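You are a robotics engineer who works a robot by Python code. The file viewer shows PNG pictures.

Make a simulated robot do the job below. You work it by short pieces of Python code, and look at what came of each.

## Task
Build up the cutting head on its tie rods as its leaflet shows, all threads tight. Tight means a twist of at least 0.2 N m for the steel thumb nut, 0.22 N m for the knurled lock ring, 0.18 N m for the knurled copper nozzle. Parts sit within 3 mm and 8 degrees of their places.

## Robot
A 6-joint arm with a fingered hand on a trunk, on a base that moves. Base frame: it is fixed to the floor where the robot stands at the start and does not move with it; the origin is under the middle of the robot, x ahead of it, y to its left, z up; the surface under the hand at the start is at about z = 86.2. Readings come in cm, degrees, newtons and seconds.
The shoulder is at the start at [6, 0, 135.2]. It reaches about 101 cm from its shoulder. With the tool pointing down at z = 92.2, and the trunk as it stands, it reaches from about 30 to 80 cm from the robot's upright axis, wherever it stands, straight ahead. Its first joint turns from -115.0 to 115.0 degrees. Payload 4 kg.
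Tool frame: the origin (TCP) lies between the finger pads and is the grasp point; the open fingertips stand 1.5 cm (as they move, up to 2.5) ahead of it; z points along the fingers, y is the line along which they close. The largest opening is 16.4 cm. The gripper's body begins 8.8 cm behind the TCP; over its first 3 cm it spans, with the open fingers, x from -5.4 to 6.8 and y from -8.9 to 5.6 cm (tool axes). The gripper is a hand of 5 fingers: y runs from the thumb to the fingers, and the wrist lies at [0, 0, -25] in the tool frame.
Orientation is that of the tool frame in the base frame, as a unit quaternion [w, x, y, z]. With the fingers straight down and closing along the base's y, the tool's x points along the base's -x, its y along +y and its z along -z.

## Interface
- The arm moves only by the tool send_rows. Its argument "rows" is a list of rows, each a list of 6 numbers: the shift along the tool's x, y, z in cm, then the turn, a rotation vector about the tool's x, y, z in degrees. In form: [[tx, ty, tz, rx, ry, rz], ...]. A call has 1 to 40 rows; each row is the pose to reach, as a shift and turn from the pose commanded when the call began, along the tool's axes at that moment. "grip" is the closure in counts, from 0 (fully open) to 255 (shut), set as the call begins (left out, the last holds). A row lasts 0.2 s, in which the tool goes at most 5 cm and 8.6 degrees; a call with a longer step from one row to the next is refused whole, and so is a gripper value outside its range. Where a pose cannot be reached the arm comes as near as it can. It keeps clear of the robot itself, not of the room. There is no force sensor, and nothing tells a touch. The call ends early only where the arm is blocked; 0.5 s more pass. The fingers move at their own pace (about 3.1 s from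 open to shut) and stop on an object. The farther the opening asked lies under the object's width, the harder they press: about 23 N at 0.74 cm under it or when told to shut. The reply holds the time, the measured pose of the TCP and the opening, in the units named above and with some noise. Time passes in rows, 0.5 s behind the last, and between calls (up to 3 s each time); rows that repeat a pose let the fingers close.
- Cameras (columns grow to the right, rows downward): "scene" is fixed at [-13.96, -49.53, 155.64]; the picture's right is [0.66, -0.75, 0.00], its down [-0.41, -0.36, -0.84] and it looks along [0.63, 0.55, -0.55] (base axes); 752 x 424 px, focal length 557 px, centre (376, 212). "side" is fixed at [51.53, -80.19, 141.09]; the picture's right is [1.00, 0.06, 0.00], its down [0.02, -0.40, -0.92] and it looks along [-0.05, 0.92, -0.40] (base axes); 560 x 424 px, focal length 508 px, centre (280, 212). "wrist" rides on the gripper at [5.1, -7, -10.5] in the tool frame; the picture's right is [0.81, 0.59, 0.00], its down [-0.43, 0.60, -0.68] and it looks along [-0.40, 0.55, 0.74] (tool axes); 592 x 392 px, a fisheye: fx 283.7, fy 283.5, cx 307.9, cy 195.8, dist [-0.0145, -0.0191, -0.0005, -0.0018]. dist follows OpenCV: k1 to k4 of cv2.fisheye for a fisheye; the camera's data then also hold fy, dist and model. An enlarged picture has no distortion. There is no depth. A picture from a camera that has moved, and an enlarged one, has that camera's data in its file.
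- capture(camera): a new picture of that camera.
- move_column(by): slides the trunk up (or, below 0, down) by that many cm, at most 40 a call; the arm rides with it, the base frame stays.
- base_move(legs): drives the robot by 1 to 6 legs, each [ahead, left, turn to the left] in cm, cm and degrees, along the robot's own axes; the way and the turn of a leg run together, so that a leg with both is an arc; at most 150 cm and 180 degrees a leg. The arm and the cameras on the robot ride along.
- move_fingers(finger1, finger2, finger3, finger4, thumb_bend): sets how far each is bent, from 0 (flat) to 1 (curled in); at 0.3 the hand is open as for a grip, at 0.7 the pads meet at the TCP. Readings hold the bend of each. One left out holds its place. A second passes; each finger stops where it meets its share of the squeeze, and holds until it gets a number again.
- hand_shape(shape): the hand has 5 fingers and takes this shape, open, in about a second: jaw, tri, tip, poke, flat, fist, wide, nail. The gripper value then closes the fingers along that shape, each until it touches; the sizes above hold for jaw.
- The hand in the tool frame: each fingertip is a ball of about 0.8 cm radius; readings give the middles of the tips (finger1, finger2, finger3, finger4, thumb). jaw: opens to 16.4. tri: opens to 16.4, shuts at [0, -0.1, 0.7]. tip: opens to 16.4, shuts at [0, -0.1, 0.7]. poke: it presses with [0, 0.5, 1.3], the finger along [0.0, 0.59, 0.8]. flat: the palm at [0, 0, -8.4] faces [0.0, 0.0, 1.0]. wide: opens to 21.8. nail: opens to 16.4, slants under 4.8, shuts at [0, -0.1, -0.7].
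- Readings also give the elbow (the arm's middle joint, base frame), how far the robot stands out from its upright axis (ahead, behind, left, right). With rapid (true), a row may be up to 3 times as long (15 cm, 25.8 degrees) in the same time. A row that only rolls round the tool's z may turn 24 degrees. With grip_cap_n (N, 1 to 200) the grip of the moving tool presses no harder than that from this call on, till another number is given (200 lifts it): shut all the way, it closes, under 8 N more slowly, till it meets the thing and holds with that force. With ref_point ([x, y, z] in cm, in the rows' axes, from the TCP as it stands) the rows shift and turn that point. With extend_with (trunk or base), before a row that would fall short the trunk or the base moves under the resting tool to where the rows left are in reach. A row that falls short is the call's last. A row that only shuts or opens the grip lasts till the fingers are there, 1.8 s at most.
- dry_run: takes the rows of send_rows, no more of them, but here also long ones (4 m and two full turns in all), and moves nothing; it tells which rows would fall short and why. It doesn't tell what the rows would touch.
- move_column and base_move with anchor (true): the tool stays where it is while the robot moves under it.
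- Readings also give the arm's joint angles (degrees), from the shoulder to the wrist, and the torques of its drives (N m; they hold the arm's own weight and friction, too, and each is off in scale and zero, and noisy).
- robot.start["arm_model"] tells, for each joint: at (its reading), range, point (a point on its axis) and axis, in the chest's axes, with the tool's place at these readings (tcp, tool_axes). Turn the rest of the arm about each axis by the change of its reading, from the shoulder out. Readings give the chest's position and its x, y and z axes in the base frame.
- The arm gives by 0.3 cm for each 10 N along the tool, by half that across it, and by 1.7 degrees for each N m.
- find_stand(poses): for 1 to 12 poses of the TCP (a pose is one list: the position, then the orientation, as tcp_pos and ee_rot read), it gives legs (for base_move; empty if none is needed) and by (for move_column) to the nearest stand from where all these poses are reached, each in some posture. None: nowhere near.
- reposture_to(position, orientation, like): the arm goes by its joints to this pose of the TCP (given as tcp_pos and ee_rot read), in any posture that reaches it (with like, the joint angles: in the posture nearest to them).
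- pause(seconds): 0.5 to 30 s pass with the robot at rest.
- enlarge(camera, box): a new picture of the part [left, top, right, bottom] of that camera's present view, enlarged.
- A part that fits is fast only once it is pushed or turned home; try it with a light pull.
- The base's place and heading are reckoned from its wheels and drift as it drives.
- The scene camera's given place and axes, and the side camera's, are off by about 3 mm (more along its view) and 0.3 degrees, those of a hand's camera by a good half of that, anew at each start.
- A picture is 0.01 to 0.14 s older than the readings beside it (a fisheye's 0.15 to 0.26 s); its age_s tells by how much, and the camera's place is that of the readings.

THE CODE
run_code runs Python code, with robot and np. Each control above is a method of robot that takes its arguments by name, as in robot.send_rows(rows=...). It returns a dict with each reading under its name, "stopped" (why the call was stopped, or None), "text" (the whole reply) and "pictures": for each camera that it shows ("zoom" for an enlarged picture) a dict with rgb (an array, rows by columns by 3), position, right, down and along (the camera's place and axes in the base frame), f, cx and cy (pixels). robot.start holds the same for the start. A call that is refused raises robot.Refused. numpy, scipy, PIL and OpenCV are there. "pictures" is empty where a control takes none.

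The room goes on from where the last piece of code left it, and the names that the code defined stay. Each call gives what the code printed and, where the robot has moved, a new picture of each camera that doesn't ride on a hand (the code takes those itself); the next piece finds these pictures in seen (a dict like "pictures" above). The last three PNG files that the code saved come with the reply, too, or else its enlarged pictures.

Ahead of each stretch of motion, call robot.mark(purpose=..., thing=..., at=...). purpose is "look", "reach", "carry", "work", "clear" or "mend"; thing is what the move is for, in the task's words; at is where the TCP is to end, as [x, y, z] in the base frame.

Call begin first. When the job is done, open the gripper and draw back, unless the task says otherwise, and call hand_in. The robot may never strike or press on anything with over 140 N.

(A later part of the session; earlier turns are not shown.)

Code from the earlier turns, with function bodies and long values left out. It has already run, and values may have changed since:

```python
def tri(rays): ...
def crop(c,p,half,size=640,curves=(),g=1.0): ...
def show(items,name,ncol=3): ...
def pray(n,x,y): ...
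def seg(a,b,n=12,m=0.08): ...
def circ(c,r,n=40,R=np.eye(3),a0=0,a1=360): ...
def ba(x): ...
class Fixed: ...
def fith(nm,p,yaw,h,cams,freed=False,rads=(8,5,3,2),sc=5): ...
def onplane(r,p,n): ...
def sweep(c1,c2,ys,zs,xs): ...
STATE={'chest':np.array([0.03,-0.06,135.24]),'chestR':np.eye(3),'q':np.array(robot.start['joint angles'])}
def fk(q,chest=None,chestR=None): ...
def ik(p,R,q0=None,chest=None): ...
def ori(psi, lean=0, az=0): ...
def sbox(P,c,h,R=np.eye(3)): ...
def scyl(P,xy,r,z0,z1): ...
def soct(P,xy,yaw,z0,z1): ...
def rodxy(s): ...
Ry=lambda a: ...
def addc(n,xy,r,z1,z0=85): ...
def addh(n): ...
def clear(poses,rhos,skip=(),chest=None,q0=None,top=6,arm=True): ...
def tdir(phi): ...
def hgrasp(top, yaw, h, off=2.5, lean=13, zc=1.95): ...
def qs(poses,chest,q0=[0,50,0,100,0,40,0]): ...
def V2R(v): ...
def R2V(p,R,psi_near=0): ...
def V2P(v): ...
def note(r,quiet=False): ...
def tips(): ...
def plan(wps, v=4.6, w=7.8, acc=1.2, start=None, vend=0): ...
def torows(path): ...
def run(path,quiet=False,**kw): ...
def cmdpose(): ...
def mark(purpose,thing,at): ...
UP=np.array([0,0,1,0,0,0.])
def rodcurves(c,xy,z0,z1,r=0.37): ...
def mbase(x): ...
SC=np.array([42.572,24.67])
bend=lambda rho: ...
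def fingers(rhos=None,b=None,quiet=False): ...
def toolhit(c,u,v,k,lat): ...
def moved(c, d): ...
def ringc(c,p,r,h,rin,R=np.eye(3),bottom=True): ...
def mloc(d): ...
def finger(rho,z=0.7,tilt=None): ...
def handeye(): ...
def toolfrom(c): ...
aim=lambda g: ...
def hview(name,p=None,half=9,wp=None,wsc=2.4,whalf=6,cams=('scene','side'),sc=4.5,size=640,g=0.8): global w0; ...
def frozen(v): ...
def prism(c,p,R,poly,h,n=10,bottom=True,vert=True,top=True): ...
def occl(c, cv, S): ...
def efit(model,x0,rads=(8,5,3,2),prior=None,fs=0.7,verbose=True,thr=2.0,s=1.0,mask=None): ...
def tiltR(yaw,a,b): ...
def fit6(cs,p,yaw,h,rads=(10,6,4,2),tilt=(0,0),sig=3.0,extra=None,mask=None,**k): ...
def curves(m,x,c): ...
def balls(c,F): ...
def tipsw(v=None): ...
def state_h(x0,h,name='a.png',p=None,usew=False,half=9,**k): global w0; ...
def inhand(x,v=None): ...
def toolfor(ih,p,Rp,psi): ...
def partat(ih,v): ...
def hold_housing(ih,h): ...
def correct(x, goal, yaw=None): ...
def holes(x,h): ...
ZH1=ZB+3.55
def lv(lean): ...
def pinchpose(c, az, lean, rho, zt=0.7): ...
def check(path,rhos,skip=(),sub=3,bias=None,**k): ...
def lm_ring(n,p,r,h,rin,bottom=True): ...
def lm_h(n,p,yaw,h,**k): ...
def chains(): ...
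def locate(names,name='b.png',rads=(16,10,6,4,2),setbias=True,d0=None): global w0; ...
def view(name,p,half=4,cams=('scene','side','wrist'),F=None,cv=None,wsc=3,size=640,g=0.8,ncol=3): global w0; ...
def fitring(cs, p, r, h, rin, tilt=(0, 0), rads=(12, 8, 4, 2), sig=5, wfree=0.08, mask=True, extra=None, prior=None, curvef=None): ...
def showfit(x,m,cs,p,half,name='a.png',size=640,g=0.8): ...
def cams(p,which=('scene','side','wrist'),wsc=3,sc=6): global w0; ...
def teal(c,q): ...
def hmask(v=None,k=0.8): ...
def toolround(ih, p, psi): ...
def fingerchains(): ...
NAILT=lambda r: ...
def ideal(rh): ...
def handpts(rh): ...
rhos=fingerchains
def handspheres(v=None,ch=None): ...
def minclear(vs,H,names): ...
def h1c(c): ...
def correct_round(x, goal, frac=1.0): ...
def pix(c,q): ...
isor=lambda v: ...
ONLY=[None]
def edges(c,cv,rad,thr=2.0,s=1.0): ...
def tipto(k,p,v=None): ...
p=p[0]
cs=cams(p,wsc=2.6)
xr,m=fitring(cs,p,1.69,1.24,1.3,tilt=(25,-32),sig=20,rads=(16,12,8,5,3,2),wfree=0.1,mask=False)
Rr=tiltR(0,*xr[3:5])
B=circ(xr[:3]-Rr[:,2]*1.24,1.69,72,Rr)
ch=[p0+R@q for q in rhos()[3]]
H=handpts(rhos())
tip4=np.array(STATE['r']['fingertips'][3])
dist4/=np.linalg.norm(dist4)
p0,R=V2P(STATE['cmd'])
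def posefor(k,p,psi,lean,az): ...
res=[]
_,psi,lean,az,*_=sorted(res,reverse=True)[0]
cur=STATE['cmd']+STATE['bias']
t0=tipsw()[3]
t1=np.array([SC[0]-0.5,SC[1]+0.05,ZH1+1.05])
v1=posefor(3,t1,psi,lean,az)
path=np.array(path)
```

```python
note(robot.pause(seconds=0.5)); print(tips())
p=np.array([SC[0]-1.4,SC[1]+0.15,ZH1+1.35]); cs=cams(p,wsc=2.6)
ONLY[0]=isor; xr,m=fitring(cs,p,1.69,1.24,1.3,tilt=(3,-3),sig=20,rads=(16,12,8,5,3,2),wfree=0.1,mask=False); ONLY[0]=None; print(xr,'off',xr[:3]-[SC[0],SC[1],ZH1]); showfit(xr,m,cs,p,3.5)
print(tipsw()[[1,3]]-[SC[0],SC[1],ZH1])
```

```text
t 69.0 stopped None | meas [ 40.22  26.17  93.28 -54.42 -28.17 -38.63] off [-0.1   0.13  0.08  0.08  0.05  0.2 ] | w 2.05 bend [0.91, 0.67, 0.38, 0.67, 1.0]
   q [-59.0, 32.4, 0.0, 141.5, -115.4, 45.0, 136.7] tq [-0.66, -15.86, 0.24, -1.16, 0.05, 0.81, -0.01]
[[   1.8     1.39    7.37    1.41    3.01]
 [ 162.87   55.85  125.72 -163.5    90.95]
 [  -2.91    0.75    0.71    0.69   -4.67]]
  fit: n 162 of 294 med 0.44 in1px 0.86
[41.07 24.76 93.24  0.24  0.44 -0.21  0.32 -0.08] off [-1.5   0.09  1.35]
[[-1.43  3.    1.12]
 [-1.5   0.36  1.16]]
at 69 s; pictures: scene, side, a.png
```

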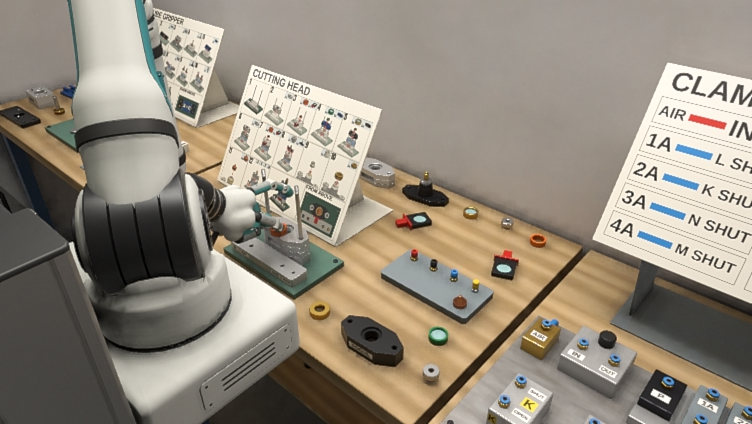

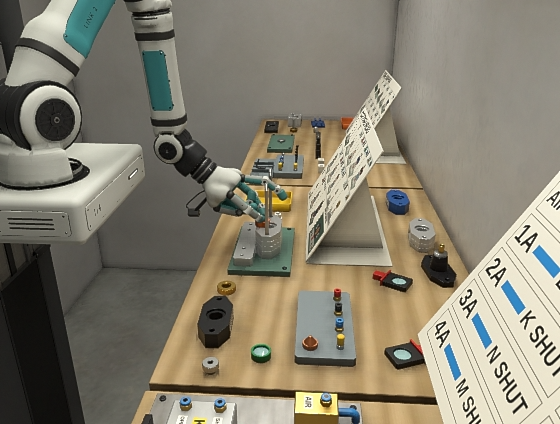

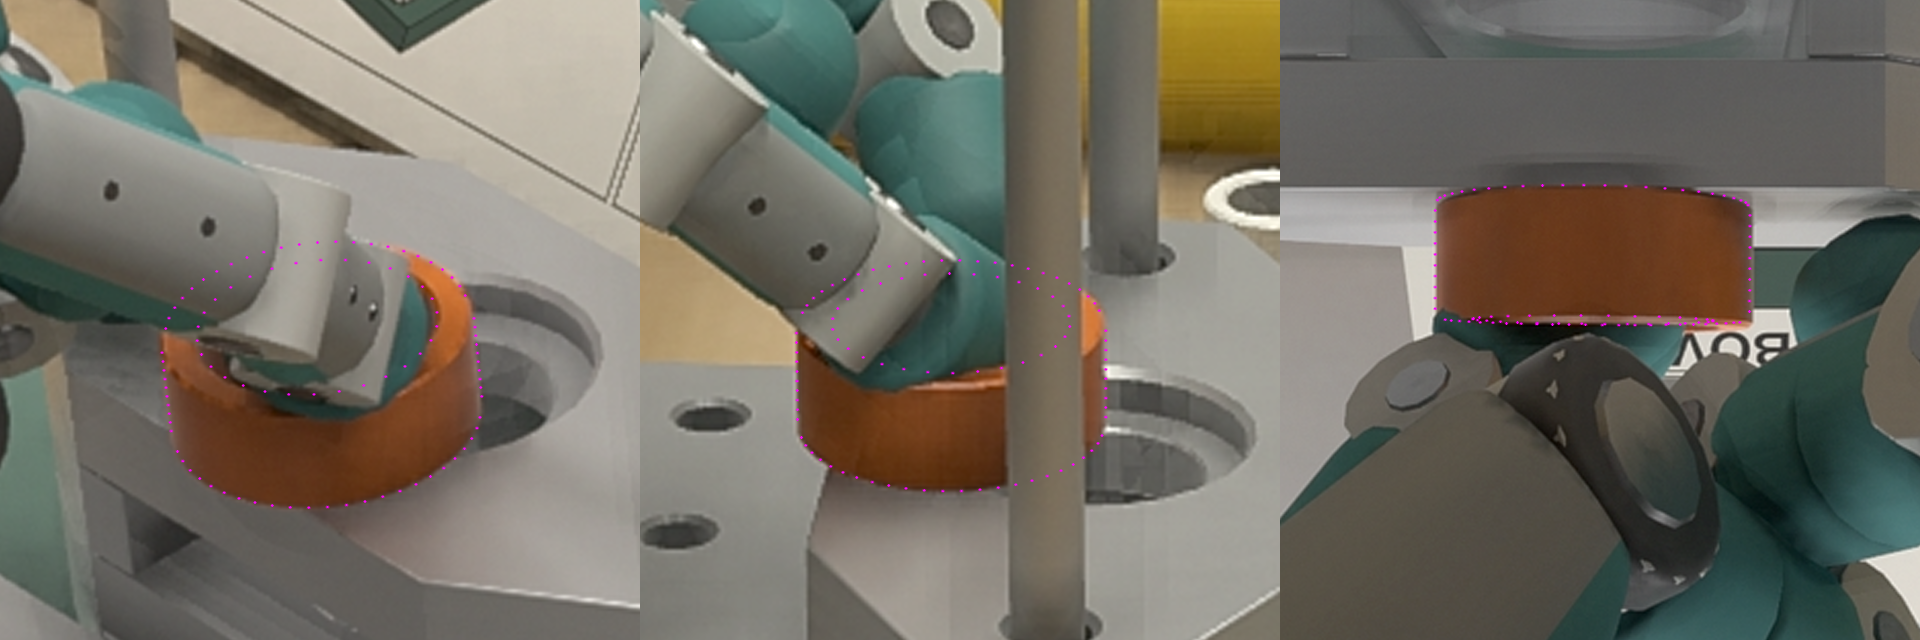

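```python
tip4=np.array(STATE['r']['fingertips'][3]); H=handpts(rhos())
res=[]
for psi in range(-46,-26,2):
    for lean in (42,46,50):
        for az in range(182,200,2):
            v=posefor(3,[SC[0]+0.4,SC[1]+0.2,ZH1+1.16],psi,lean,az); res.append((min(minclear([v],H,['rod1','rod2'])[0],minclear([v],H[H[:,4]!=3],['stack'])[0]+0.1),psi,lean,az,minclear([v],H,['rod1','rod2']),minclear([v],H[H[:,4]!=3],['stack'])))
for r_ in sorted(res,reverse=True)[:4]: print(r_)
_,psi,lean,az,*_=sorted(res,reverse=True)[0]
cur=STATE['cmd']+STATE['bias']; t0=tipsw()[3]; t1=np.array([SC[0]-0.1,SC[1]+0.25,ZH1+1.14]); v1=posefor(3,t1,psi,lean,az)
path=[]
for t in (np.sin(np.linspace(-np.pi/2,np.pi/2,11))[1:]+1)/2:
    s=min(1,t*1.3); v=cur*(1-s)+v1*s; v[:3]=t0*(1-t)+t1*t-V2R(v)@tip4; path.append(aim(v))
path=np.array(path); check(path,rhos(),top=4)
mark('mend','orange ring',path[-1])
run(path); print(tips())
p=np.array([SC[0]-0.3,SC[1],ZH1+1.1]); cs=cams(p,wsc=2.6)
ONLY[0]=isor; xr,m=fitring(cs,p,1.69,1.24,1.3,tilt=(0,3),sig=20,rads=(20,14,8,5,3,2),wfree=0.1,mask=False); ONLY[0]=None; print(xr,'off',xr[:3]-[SC[0],SC[1],ZH1]); showfit(xr,m,cs,p,3.5)
```

```text
(0.43, -42, 50, 194, (0.43, 'rod2', 'f2'), (0.39, 'stack', 'f2'))
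(0.42000000000000004, -40, 50, 194, (0.47, 'rod1', 'f4'), (0.32, 'stack', 'f2'))
(0.4, -44, 50, 196, (0.4, 'rod1', 'f4'), (0.53, 'stack', 'f2'))
(0.39, -46, 50, 196, (0.39, 'rod2', 'f2'), (0.6, 'stack', 'f2'))
 rows 10 | every row is in reach
 clear: [(0.32, 'stack', 'f2', 0), (0.69, 'rod2', 'f2', 30), (0.95, 'rod1', 'f4', 30), (3.99, 'manifold', 'f1', 30)]
 q end [ -51.   33.    0.  146. -142.   49.  146.] min [ -59.   33.    0.  141. -142.   45.  137.] max [ -51.   33.    0.  146. -116.   50.  146.] ik err 0.00
t 71.4 stopped None | meas [ 41.39  25.89  93.11 -42.15 -27.7  -41.6 ] off [-0.04  0.19 -0.07 -0.15  0.26 -0.15] | w 1.97 bend [0.91, 0.67, 0.38, 0.67, 1.0]
   q [-51.3, 32.9, 0.0, 146.3, -142.4, 49.4, 145.8] tq [-0.05, -15.53, 0.84, -0.74, 0.25, 0.85, 0.0]
[[   1.83    1.39    7.37    1.41    3.04]
 [ 163.15   55.85  125.72 -163.5    90.19]
 [  -2.98    0.75    0.71    0.69   -4.57]]
  fit: n 84 of 294 med 0.55 in1px 0.69
[42.04 24.59 93.64  5.57 -6.38  0.04  0.34  0.05] off [-0.53 -0.08  1.75]
at 71 s; pictures: scene, side, a.png
```

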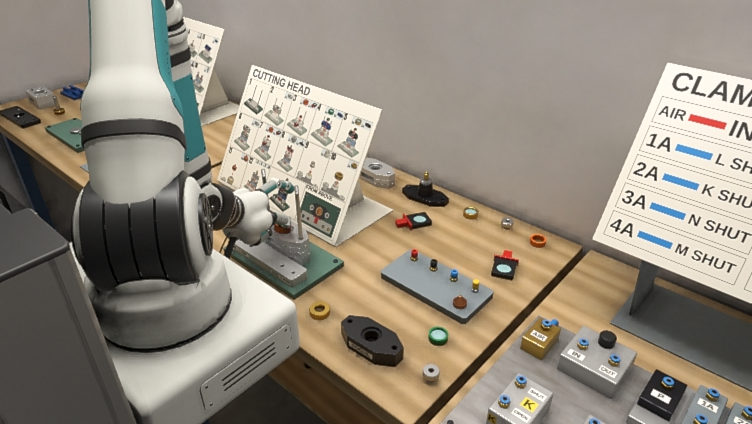

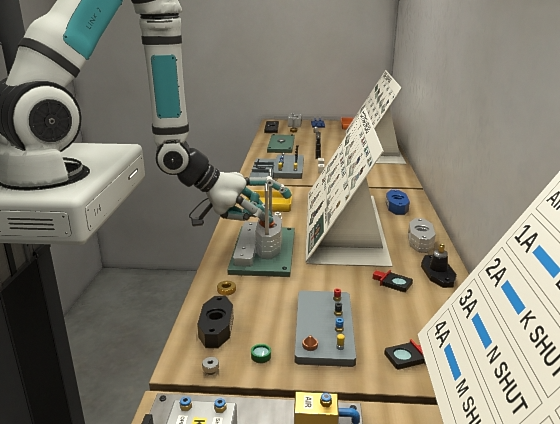

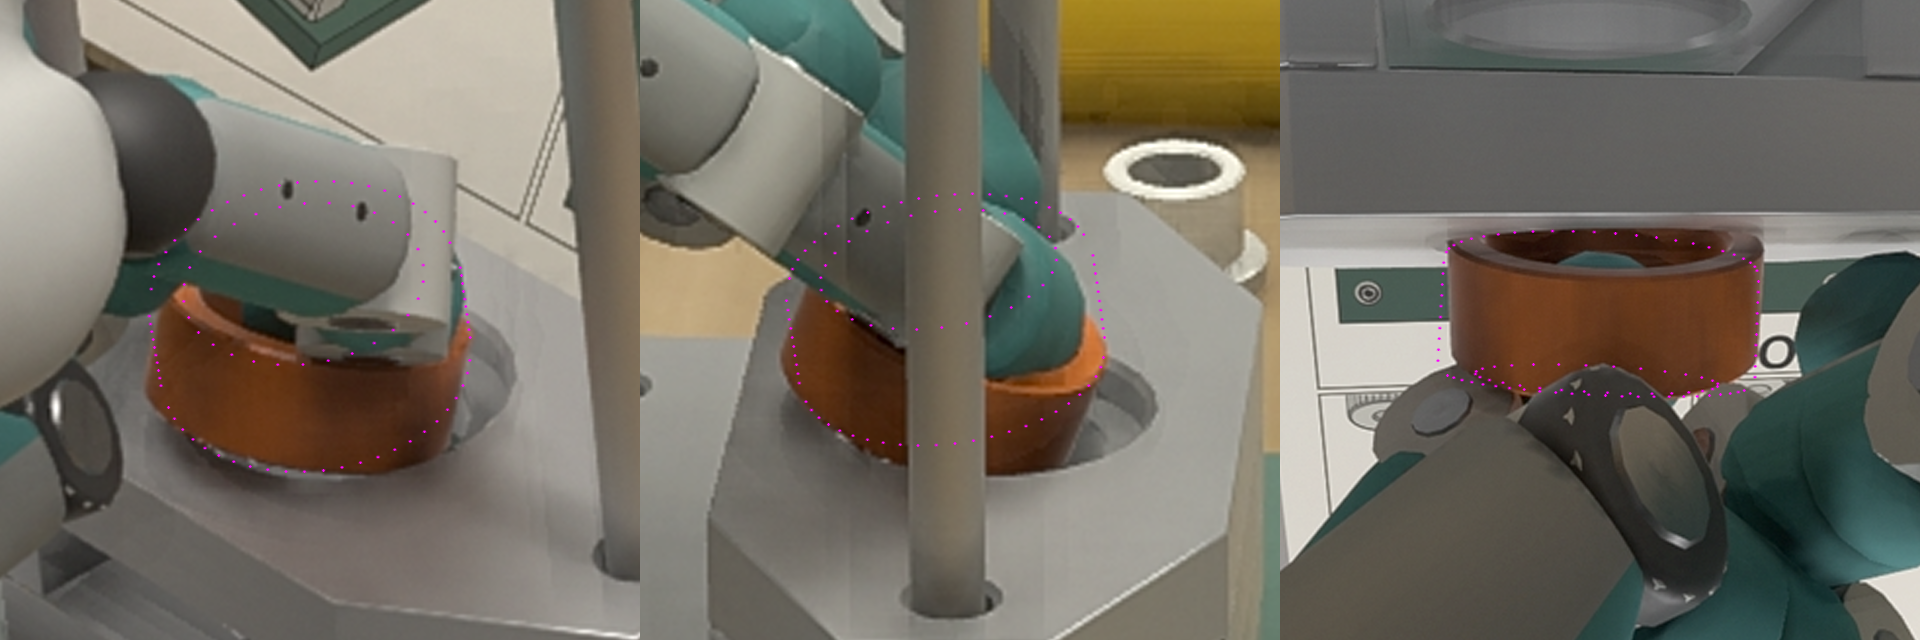

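```python
ONLY[0]=isor; xr,m=fitring(cs,[SC[0]-0.12,SC[1]+0.05,ZH1+1.15],1.69,1.24,1.3,tilt=(0,20),sig=20,rads=(12,8,5,3,2),wfree=0.1,mask=False); ONLY[0]=None; print(xr,'off',xr[:3]-[SC[0],SC[1],ZH1]); showfit(xr,m,cs,xr[:3],3.5)
Rr=tiltR(0,*xr[3:5]); rim=circ(xr[:3],1.3,120,Rr)
def shank(v,rim):
    p0,R=V2P(v); ch=[p0+R@q for q in rhos()[3]]; S=seg(ch[3],ch[2],20,0); D=np.linalg.norm(rim[:,None]-S[None],axis=2); i,j=np.unravel_index(D[:,3:].argmin(),D[:,3:].shape); return D[i,j+3],i*3
print('now: shank to rim',shank(STATE['cmd']+STATE['bias'],rim),tipsw()[3]-[SC[0],SC[1],ZH1])
rim0=circ([SC[0],SC[1],ZH1+1.24],1.3,120); res=[]
for psi in range(-62,-20,4):
    for lean in (44,50,56,62,68):
        for az in range(174,216,4):
            v=posefor(3,[SC[0]+0.45,SC[1]+0.15,ZH1+1.2],psi,lean,az); p0,R=V2P(v)
            if np.linalg.norm(p0-R[:,2]*25-STATE['chest']-[6,0,0])<29.3: continue
            rc=minclear([v],H,['rod1','rod2'])
            if rc[0]<0.1: continue
            while shank(v,rim0)[0]>0.72 and v[2]>ZH1-1: v[2]-=0.08
            res.append((minclear([v],H[H[:,4]!=3],['stack'])[0],rc,psi,lean,az,round(tipsw(v)[3][2]-ZH1,2),shank(v,rim0)[1]))
for r_ in sorted(res,reverse=True)[:12]: print(r_)
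p0,R=V2P(STATE['cmd']); print(np.linalg.norm(p0-R[:,2]*25-STATE['chest']-[6,0,0]))
```

```text
fit: n 102 of 294 med 0.36 in1px 0.80
[42.29 24.71 93.17  2.8  19.31 -0.02  0.34 -0.  ] off [-0.28  0.04  1.28]
now: shank to rim (np.float64(0.7606649145112411), np.int64(231)) [-0.1   0.25  1.14]
(1.47, (0.51, 'rod1', 'f3'), -62, 68, 202, np.float64(1.2), np.int64(252))
(1.45, (0.76, 'rod2', 'f2'), -62, 68, 198, np.float64(1.2), np.int64(249))
(1.41, (0.75, 'rod1', 'f4'), -58, 68, 202, np.float64(1.2), np.int64(255))
(1.39, (0.63, 'rod2', 'f2'), -62, 62, 198, np.float64(1.2), np.int64(252))
(1.29, (0.73, 'rod2', 'f2'), -58, 68, 198, np.float64(1.2), np.int64(249))
(1.29, (0.69, 'rod1', 'f4'), -54, 68, 202, np.float64(1.2), np.int64(255))
(1.29, (0.58, 'rod2', 'f2'), -62, 68, 194, np.float64(1.2), np.int64(246))
(1.25, (0.21, 'rod2', 'f2'), -62, 50, 198, np.float64(1.2), np.int64(258))
(1.24, (0.62, 'rod2', 'f2'), -58, 62, 198, np.float64(1.2), np.int64(252))
(1.24, (0.44, 'rod2', 'f2'), -62, 62, 194, np.float64(1.2), np.int64(246))
(1.19, (0.23, 'rod2', 'f2'), -62, 56, 194, np.float64(1.2), np.int64(252))
(1.19, (0.1, 'rod2', 'f2'), -62, 44, 202, np.float64(1.12), np.int64(264))
29.67355183492805
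at 71 s; pictures: a.png
```

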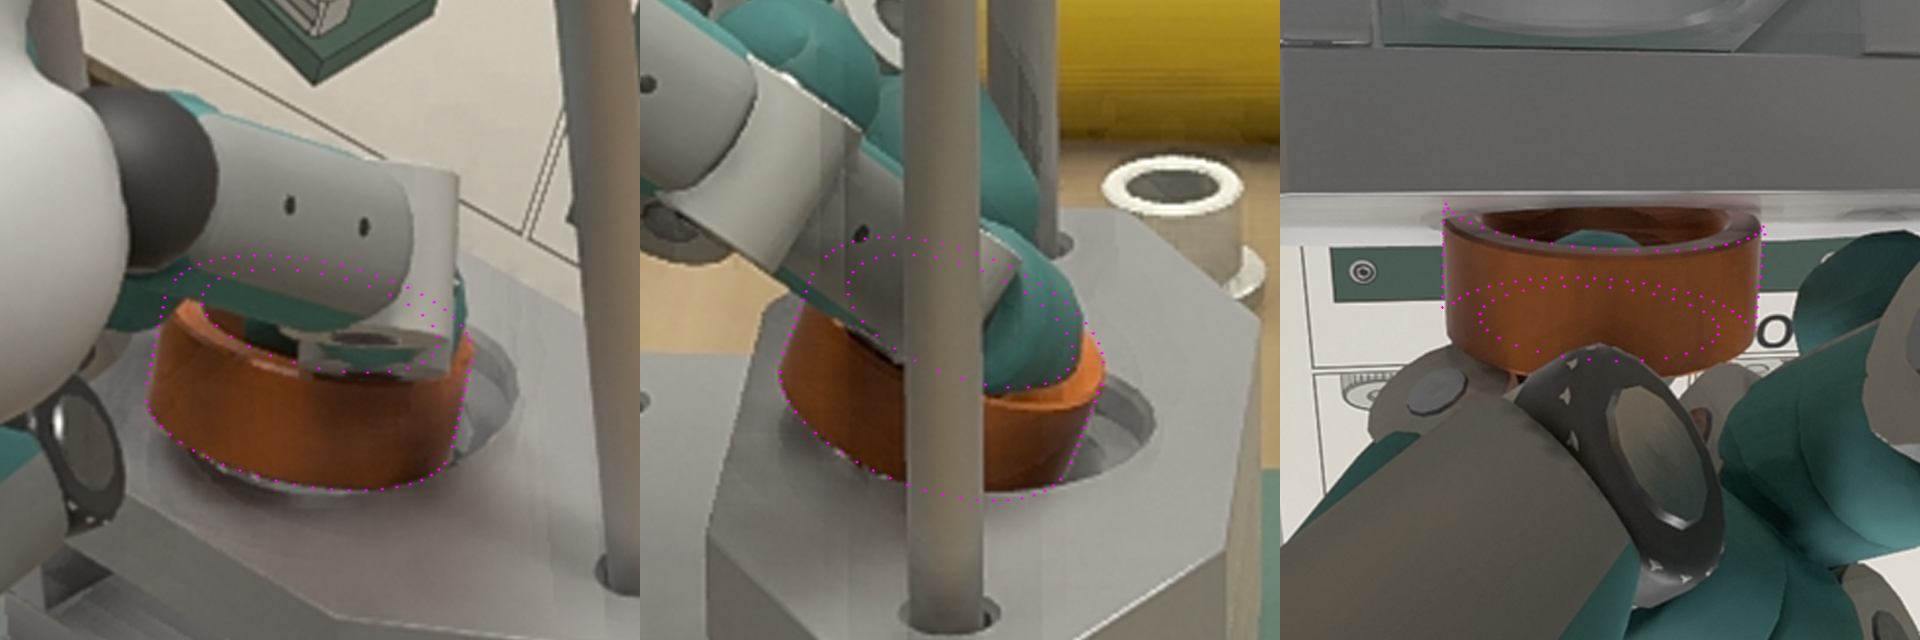

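```python
STATE['bias']=np.array([0.0,0.25,0,0,0,0])
cur=STATE['cmd']+STATE['bias']; C0=np.array([SC[0],SC[1],ZH1])
vA=posefor(2,C0+[-0.35,0.03,3.0],-54.5,7,180)
mid=(cur+vA)/2; mid=posefor(2,C0+[2.2,0.4,6.5],mid[3],28,178)
addc('ring',SC+[-0.4,0],1.75,ZH1+1.8,ZH1)
path=plan([(aim(cur+UP*2.2),1.0,1.0),(aim(mid),6,3),(aim(vA),0,3)],w=6,acc=0.6); check(path[3:],rhos(),top=5,skip=['ring']); clear([V2P(x+STATE['bias']) for x in path[4:]],rhos(),arm=False,top=3)
```

```text
rows 15 | would fall short: row 1 (row 1: joint 3 at its end (1 is at the shoulder); short by 1.2 cm and 2.0 degrees; another posture of the arm reaches the last pose; with extend_with the robot looks for a place from which the rows are in reach)
 clear: [(0.37, 'stack', 'f4', 0), (0.71, 'rod2', 'f2', 0), (0.86, 'rod1', 'f4', 0), (4.03, 'manifold', 'f1', 0), (5.23, 'chest', 'wrist', 0)]
 q end [-43.  18.   0. 136. -14.  20.  20.] min [ -51.   17.    0.  136. -143.   18.   20.] max [-43.  33.   0. 147. -14.  49. 146.] ik err 0.00
 clear: [(0.4, 'ring', 'f3', 13), (1.46, 'rod1', 'f4', 0), (1.54, 'rod2', 'f2', 0)]
at 71 s; pictures: scene, side
```

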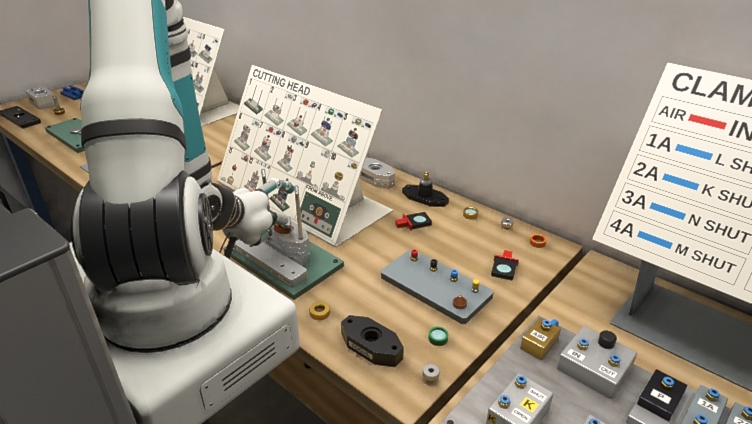

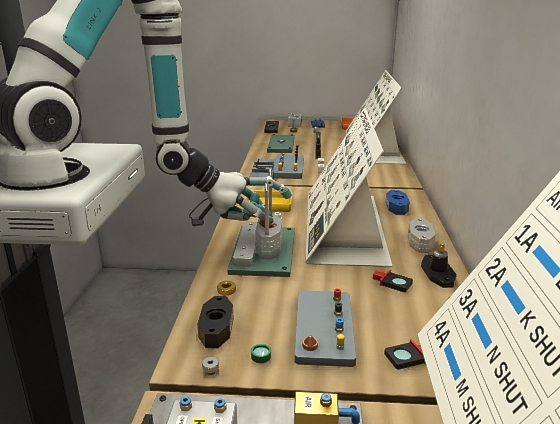

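```python
import inspect
names=[k for k,v in globals().items() if callable(v) and getattr(v,'__module__',None) in (None,'__main__',__name__) and not k.startswith('_')]
print(C0, vA if 'vA' in globals() else None, mid if 'mid' in globals() else None)
cs=view('a.png',np.array([SC[0],SC[1],ZH1+1]),half=5)
```

```text
[42.57 24.67 91.89] [ 34.82  24.73  94.7  -54.5   -4.06  -5.7 ] [ 37.97  24.28  95.59 -48.25 -19.36 -20.23]
at 71 s; pictures: a.png
```

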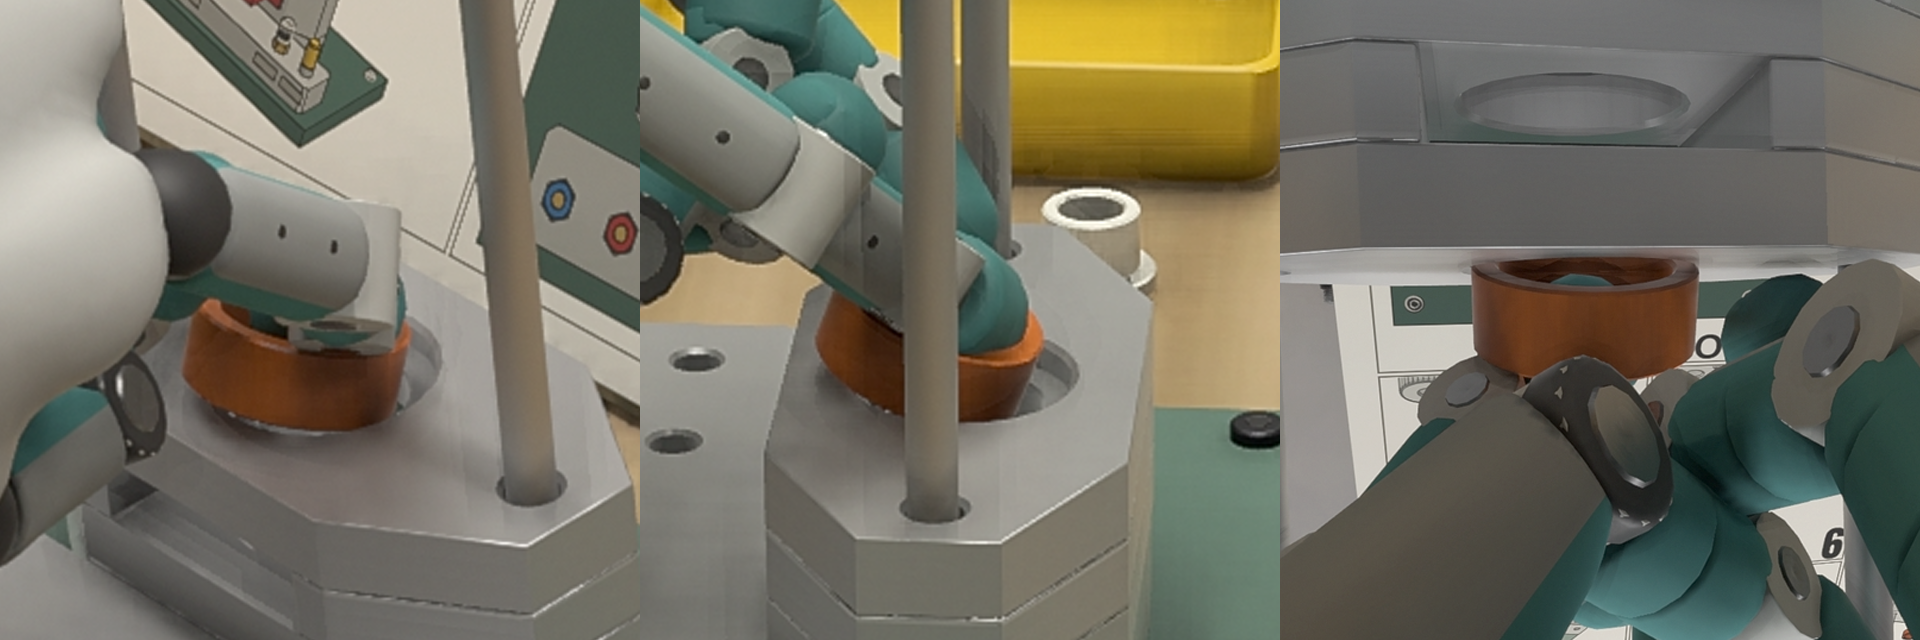

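```python
import os
print(os.listdir('pics')[:50], len(os.listdir('pics')))
print(robot.start['arm_model'])
from PIL import Image
a=robot.capture(camera='scene')['pictures']['scene']['rgb']; b=robot.capture(camera='side')['pictures']['side']['rgb']
Image.fromarray(np.hstack([np.asarray(a),np.asarray(b)]).astype(np.uint8)).resize((1968,636),Image.LANCZOS).save('a.png')
```

```text
['011_zoom.png', '115_wrist.png', '106_zoom.png', '001_scene.png', '122_zoom.png', '366_zoom.png', '404_zoom.png', '482_zoom.json', '374_scene.json', '176_zoom.json', '050_zoom.json', '257_wrist.png', '370_wrist.png', '284_wrist.png', '475_zoom.png', '075_zoom.png', '393_zoom.json', '451_wrist.png', '282_side.json', '130_zoom.png', '021_zoom.png', '087_wrist.png', '184_zoom.png', '212_zoom.png', '414_zoom.json', '298_wrist.png', '106_zoom.json', '378_side.json', '178_zoom.json', '361_zoom.json', '398_side.json', '241_zoom.json', '066_zoom.json', '101_zoom.json', '464_scene.png', '448_side.png', '157_zoom.json', '371_zoom.json', '007_zoom.json', '321_zoom.png', '285_zoom.png', '103_zoom.png', '405_side.png', '335_zoom.json', '165_zoom.json', '350_zoom.json', '031_zoom.json', '256_side.png', '331_scene.png', '326_zoom.png'] 912
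{'at': [42.48, 14.34, 0.0, 118.45, -0.02, 47.21, -132.47], 'range': [[-112.0, 112.0], [-18.0, 155.0], [0.0, 0.0], [2.0, 147.0], [-164.0, 164.0], [-81.0, 81.0], [-172.0, 172.0]], 'point': [[5.9, 0.02, -9.96], [5.9, 0.02, 0.04], [7.82, -1.75, 10.29], [15.1, -8.42, 33.26], [24.05, -16.62, 27.34], [38.94, -30.25, 8.67], [38.95, -30.25, 1.67]], 'axis': [[0.0008, -0.0002, -1.0], [0.6754, 0.7375, 0.0004], [0.0, 0.0, 0.0], [0.6754, 0.7375, 0.0004], [0.5417, -0.4957, -0.6789], [0.6752, 0.7376, 0.0002], [0.0006, -0.0003, -1.0]], 'slides': [False, False, False, False, False, False, False], 'tcp': [38.96, -30.26, -16.33], 'tool_axes': [[-1.0, 0.0, -0.0006], [0.0, 1.0, -0.0003], [0.0006, -0.0003, -1.0]]}
at 71 s; pictures: a.png
```

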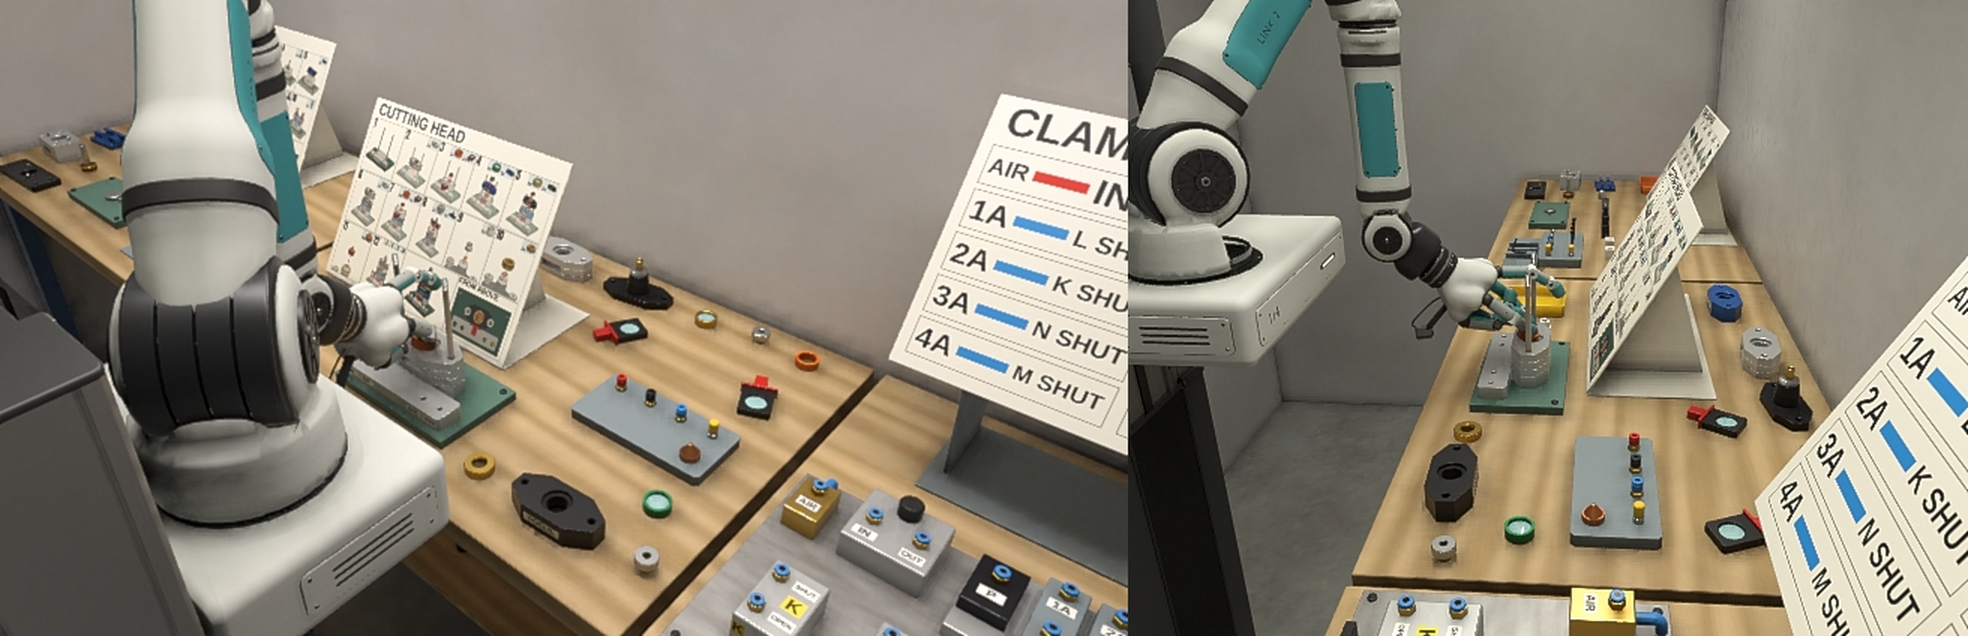

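```python
print(tips()); print(tipsw()-C0)
f4=tipsw()[3]
b=STATE['bias']
l1=posefor(3,f4+[-0.35,0,1.0],-42.5,47.5,192)
l2=posefor(3,f4+[-0.6,-0.1,2.2],-44,42,189)
vA=posefor(2,C0+[-0.35,0.03,3.0],-54.5,7,180)
print(l1,l2,mid,vA)
path=plan([(aim(l1),0.4,0.8),(aim(l2),0.8,1.6),(aim(mid),3,3),(aim(vA),0,3)])
check(path,rhos(),top=8)
for v in path: print((tipsw(v+b)[[1,2,3]]-C0).round(2).ravel())
```

```text
[[   1.83    1.39    7.37    1.41    3.04]
 [ 163.15   55.85  125.72 -163.5    90.19]
 [  -2.98    0.75    0.71    0.69   -4.57]]
[[-2.19 -0.17  4.29]
 [-0.57  2.75  1.2 ]
 [ 4.03  2.34  6.47]
 [-0.04  0.17  1.17]
 [-3.37  2.47  6.16]]
[ 41.1   25.97  94.19 -42.5  -27.58 -38.67] [ 40.91  25.91  95.44 -44.   -25.28 -33.54] [ 37.97  24.28  95.59 -48.25 -19.36 -20.23] [ 34.82  24.73  94.7  -54.5   -4.06  -5.7 ]
 rows 13 | every row is in reach
 clear: [(-1.43, 'ring', 'f4', 0), (0.37, 'stack', 'f4', 0), (0.71, 'rod2', 'f2', 0), (0.86, 'rod1', 'f4', 0), (4.03, 'manifold', 'f1', 0), (5.23, 'chest', 'wrist', 0), (5.91, 'plate', 'f4', 0), (6.35, 'table', 'cam', 0)]
 q end [-43.  18.   0. 136. -14.  20.  20.] min [ -52.   17.    0.  136. -143.   18.   20.] max [-43.  33.   0. 146. -14.  49. 146.] ik err 0.00
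[-0.68  2.75  1.52  3.99  2.37  6.73 -0.16  0.17  1.51]
[-0.82  2.76  1.97  3.94  2.4   7.1  -0.32  0.17  1.98]
[-0.93  2.73  2.52  4.01  2.4   7.48 -0.47  0.14  2.56]
[-1.01  2.69  3.05  4.13  2.36  7.81 -0.59  0.09  3.11]
[-1.53  2.38  3.27  3.87  2.03  7.72 -1.17 -0.23  3.37]
[-2.5   1.81  3.23  3.23  1.4   7.25 -2.2  -0.81  3.38]
[-3.46  1.27  3.18  2.56  0.77  6.73 -3.23 -1.35  3.37]
[-4.33  1.03  3.03  1.95  0.39  6.07 -4.16 -1.59  3.23]
[-5.09  1.09  2.79  1.41  0.27  5.28 -4.97 -1.54  2.96]
[-5.83  1.18  2.55  0.83  0.18  4.47 -5.77 -1.45  2.67]
[-6.55  1.28  2.32  0.22  0.1   3.69 -6.54 -1.36  2.41]
[-7.01  1.34  2.17 -0.2   0.05  3.18 -7.03 -1.3   2.24]
[-7.18  1.36  2.12 -0.35  0.03  3.   -7.21 -1.27  2.18]
at 71 s; pictures: scene, side
```

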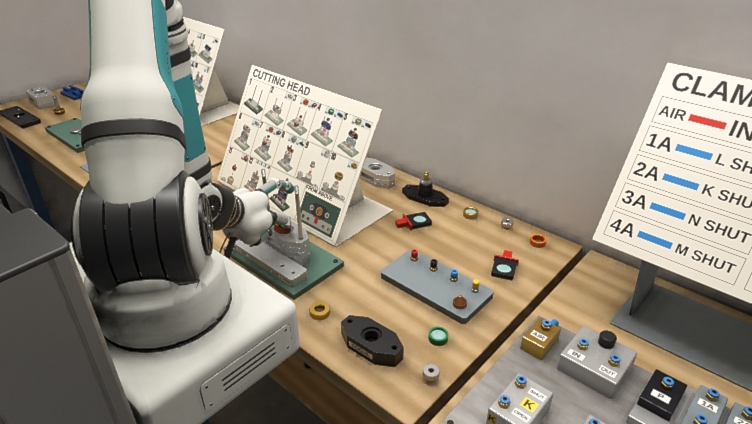

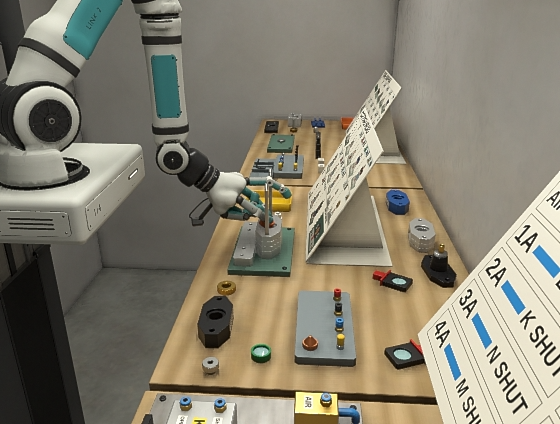

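```python
vB=posefor(2,C0+[0.6,0.03,-0.4],-54.5,7,180)
clear([V2P(vB)],rhos(),skip=('ring',),q0=np.array([-43,18,0,136,-14,20,20.]),top=8)
mark('mend','orange ring',vA)
r=run(path)
cs=cams(C0+[0,0,1])
F=tipsw(); print(F-C0)
show([crop(c,C0+[0,0,1.5],4.5,640,curves=balls(c,F),g=0.8) for c in cs],'a.png')
```

```text
clear: [(-1.2, 'stack', 'f3', 0), (1.46, 'manifold', 'f2', 0), (2.75, 'rod1', 'palm', 0), (3.25, 'rod2', 'palm', 0), (3.46, 'plate', 'f2', 0), (4.77, 'table', 'f2', 0), (9.18, 'foot', 'f3', 0), (9.2, 'leaflet', 'f3', 0)]
 q end [-42.  25.   0. 135. -17.  16.  23.] min [-42.  25.   0. 135. -17.  16.  23.] max [-42.  25.   0. 135. -17.  16.  23.] ik err 0.00
t 74.3 stopped None | meas [ 34.78  24.44  94.83 -54.52  -4.19  -5.9 ] off [-0.04 -0.04  0.13 -0.02 -0.12 -0.2 ] | w 2.03 bend [0.91, 0.67, 0.38, 0.67, 1.0]
   q [-43.5, 18.1, 0.0, 136.8, -14.3, 20.4, 21.2] tq [0.09, -13.97, -0.17, -3.22, 0.0, -0.06, 0.07]
[[-6.67 -1.06  5.94]
 [-7.18  1.36  2.12]
 [-0.35  0.03  3.  ]
 [-7.23 -1.36  2.15]
 [-5.9   1.76  7.72]]
at 74 s; pictures: scene, side, a.png
```

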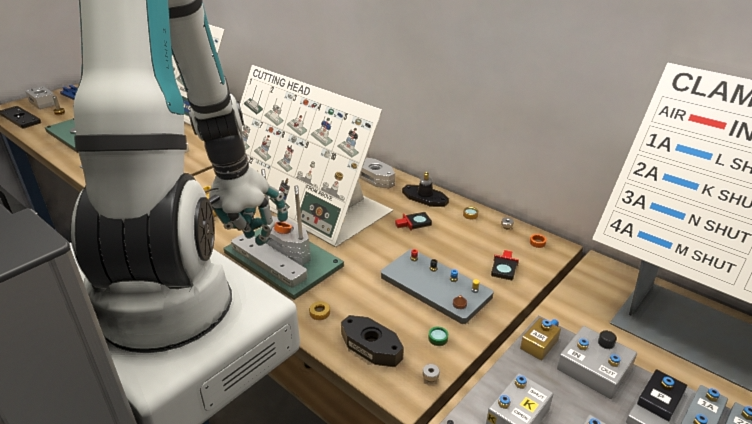

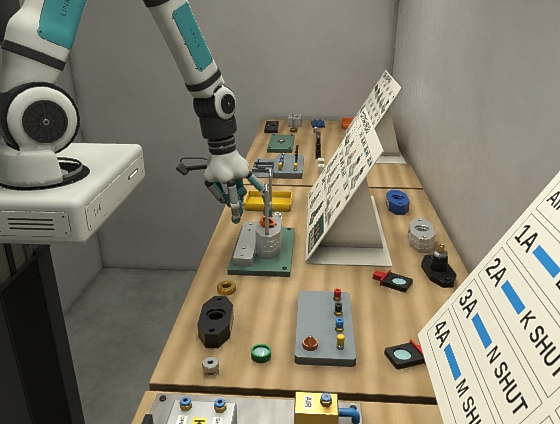

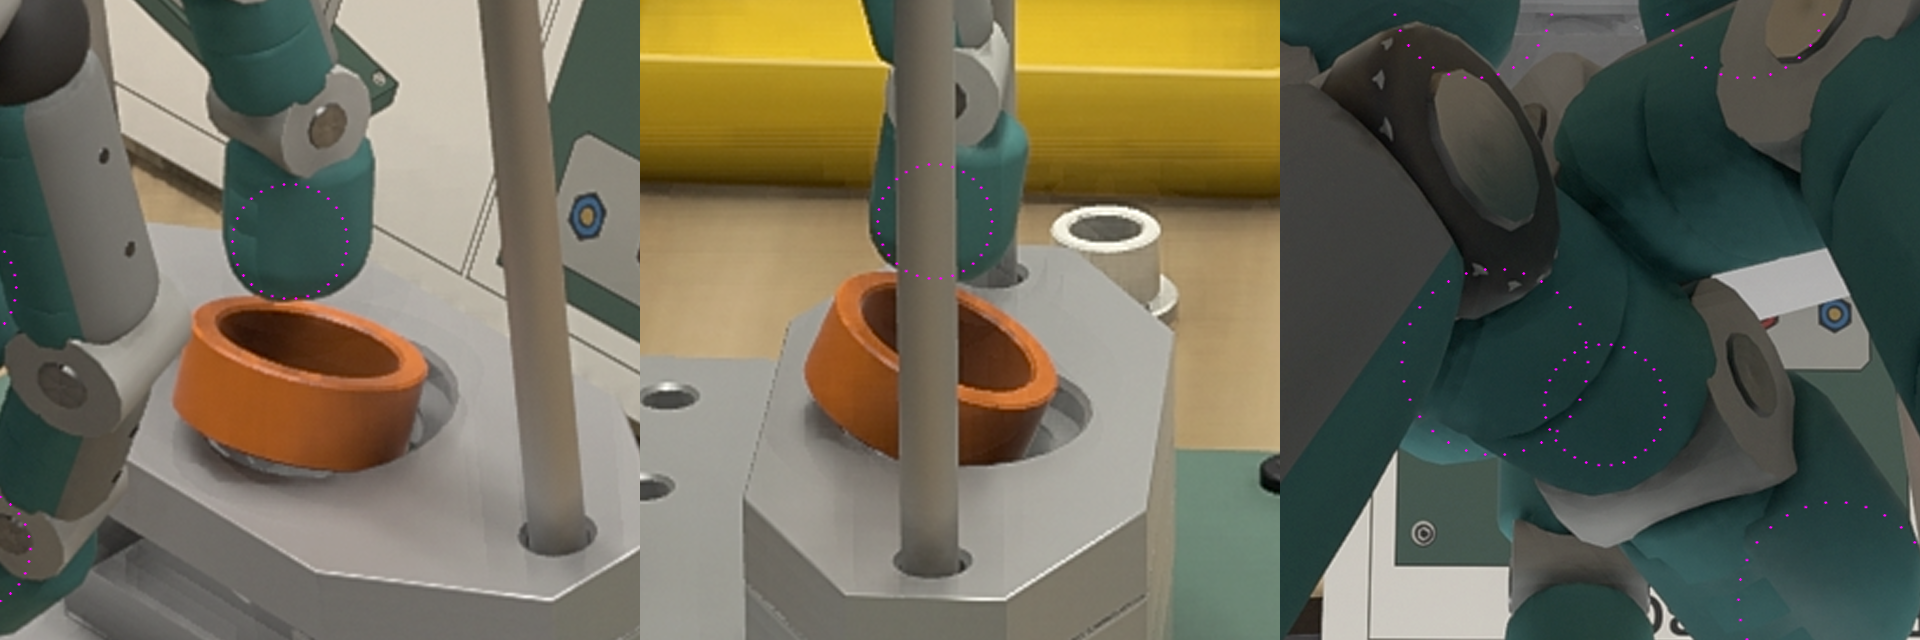

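```python
cs2=cs[:2]
ONLY[0]=isor
x,m=fitring(cs2,C0+[-0.3,0.04,1.28],1.69,1.24,1.3,tilt=(0,20),sig=30)
ONLY[0]=None
print(x[:3]-C0,x[3:5])
R=tiltR(0,x[3],x[4]); print('bottom centre',x[:3]-R[:,2]*1.24-C0)
showfit(x,m,cs2,C0+[0,0,0.8],3,size=900)
xr=x.copy()
```

```text
fit: n 162 of 196 med 0.35 in1px 0.86
[-0.19  0.06  1.19] [ 0.6  23.05]
bottom centre [-0.67  0.07  0.05]
at 74 s; pictures: a.png
```

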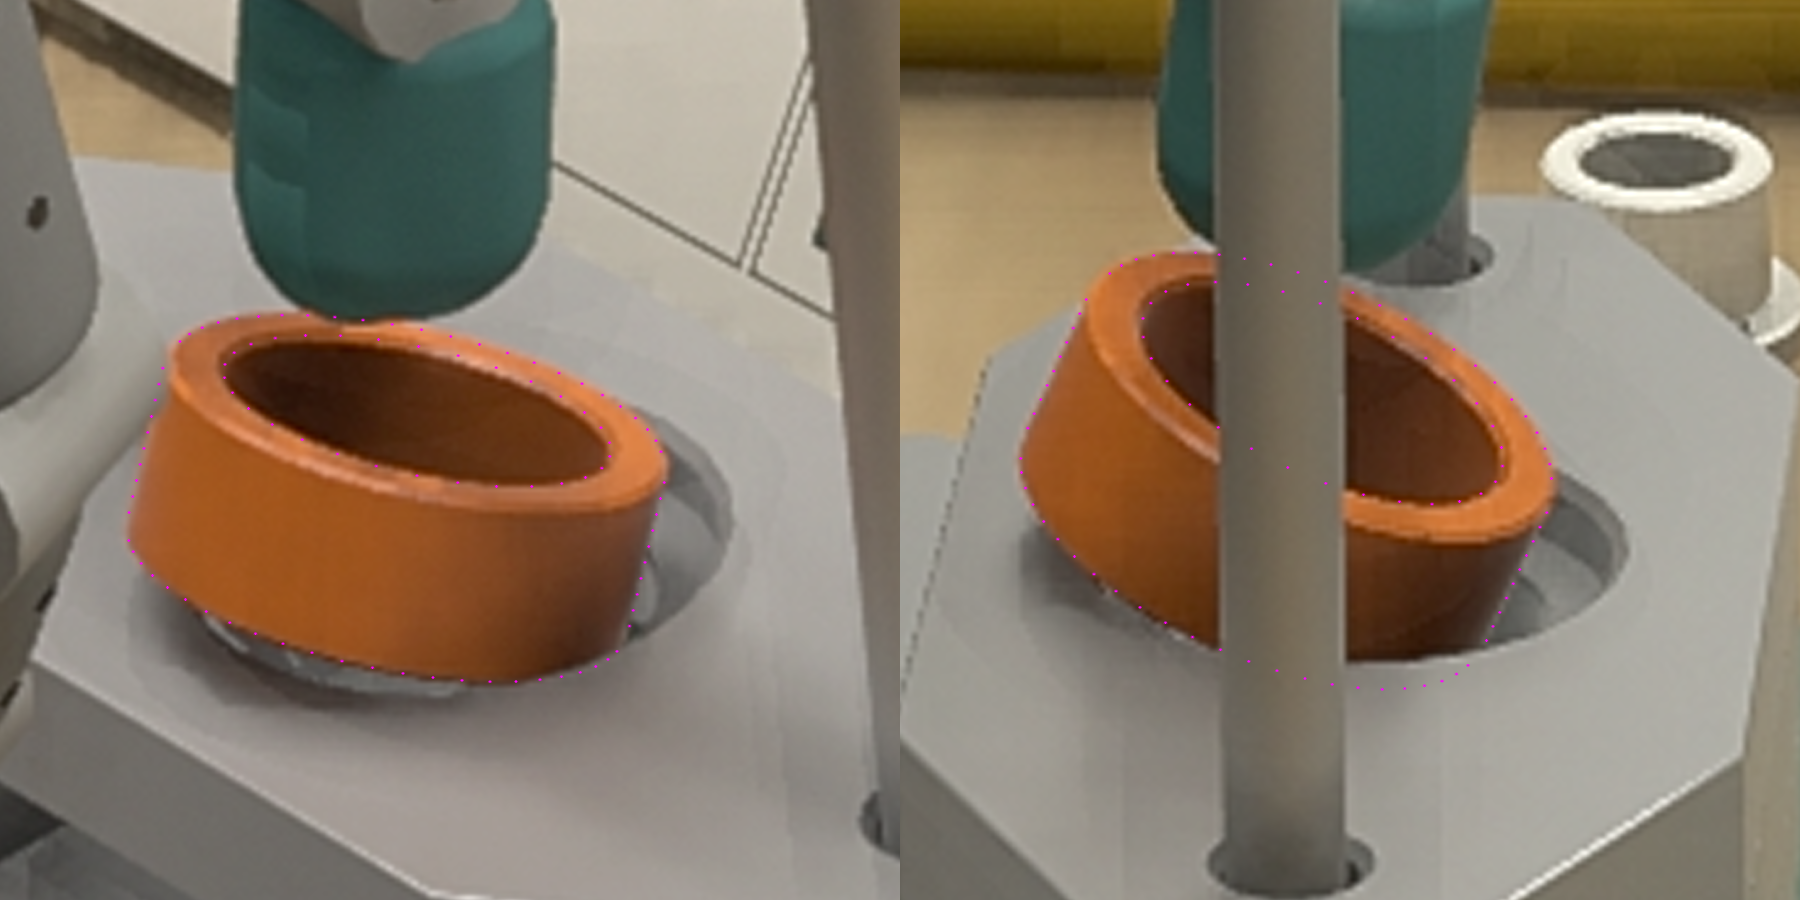

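```python
P=lambda d:aim(posefor(2,C0+np.array(d),-54.5,7,180))
path=plan([(P([-0.38,0.05,-0.8]),0,0.9)],acc=0.6)
mark('mend','orange ring',P([-0.38,0.05,-0.8]))
r=run(path)
cs=cams(C0+[0,0,1],which=('scene','side')); F=tipsw(); print(F[2]-C0, tips()[:,2])
ONLY[0]=isor
x,m=fitring(cs,xr[:3],1.69,1.24,1.3,tilt=xr[3:5],sig=30)
ONLY[0]=None
print(x[:3]-C0,x[3:5]); R=tiltR(0,x[3],x[4]); print('bottom centre',x[:3]-R[:,2]*1.24-C0)
showfit(x,m,cs,C0+[0,0,0.8],3,size=800)
```

```text
t 75.7 stopped None | meas [ 34.79  24.48  90.81 -54.52  -4.24  -5.8 ] off [-0.   -0.02 -0.09 -0.02 -0.17 -0.1 ] | w 1.98 bend [0.91, 0.67, 0.38, 0.67, 1.0]
   q [-43.6, 24.7, 0.0, 135.9, -19.4, 15.0, 26.7] tq [-0.08, -15.81, 0.41, -2.79, 0.09, -0.11, 0.02]
[-0.38  0.05 -0.8 ] [  7.37 125.72   0.71]
  fit: n 128 of 196 med 0.27 in1px 0.89
[-0.19  0.05  1.2 ] [ 0.73 22.94]
bottom centre [-0.67  0.06  0.06]
at 76 s; pictures: scene, side, a.png
```

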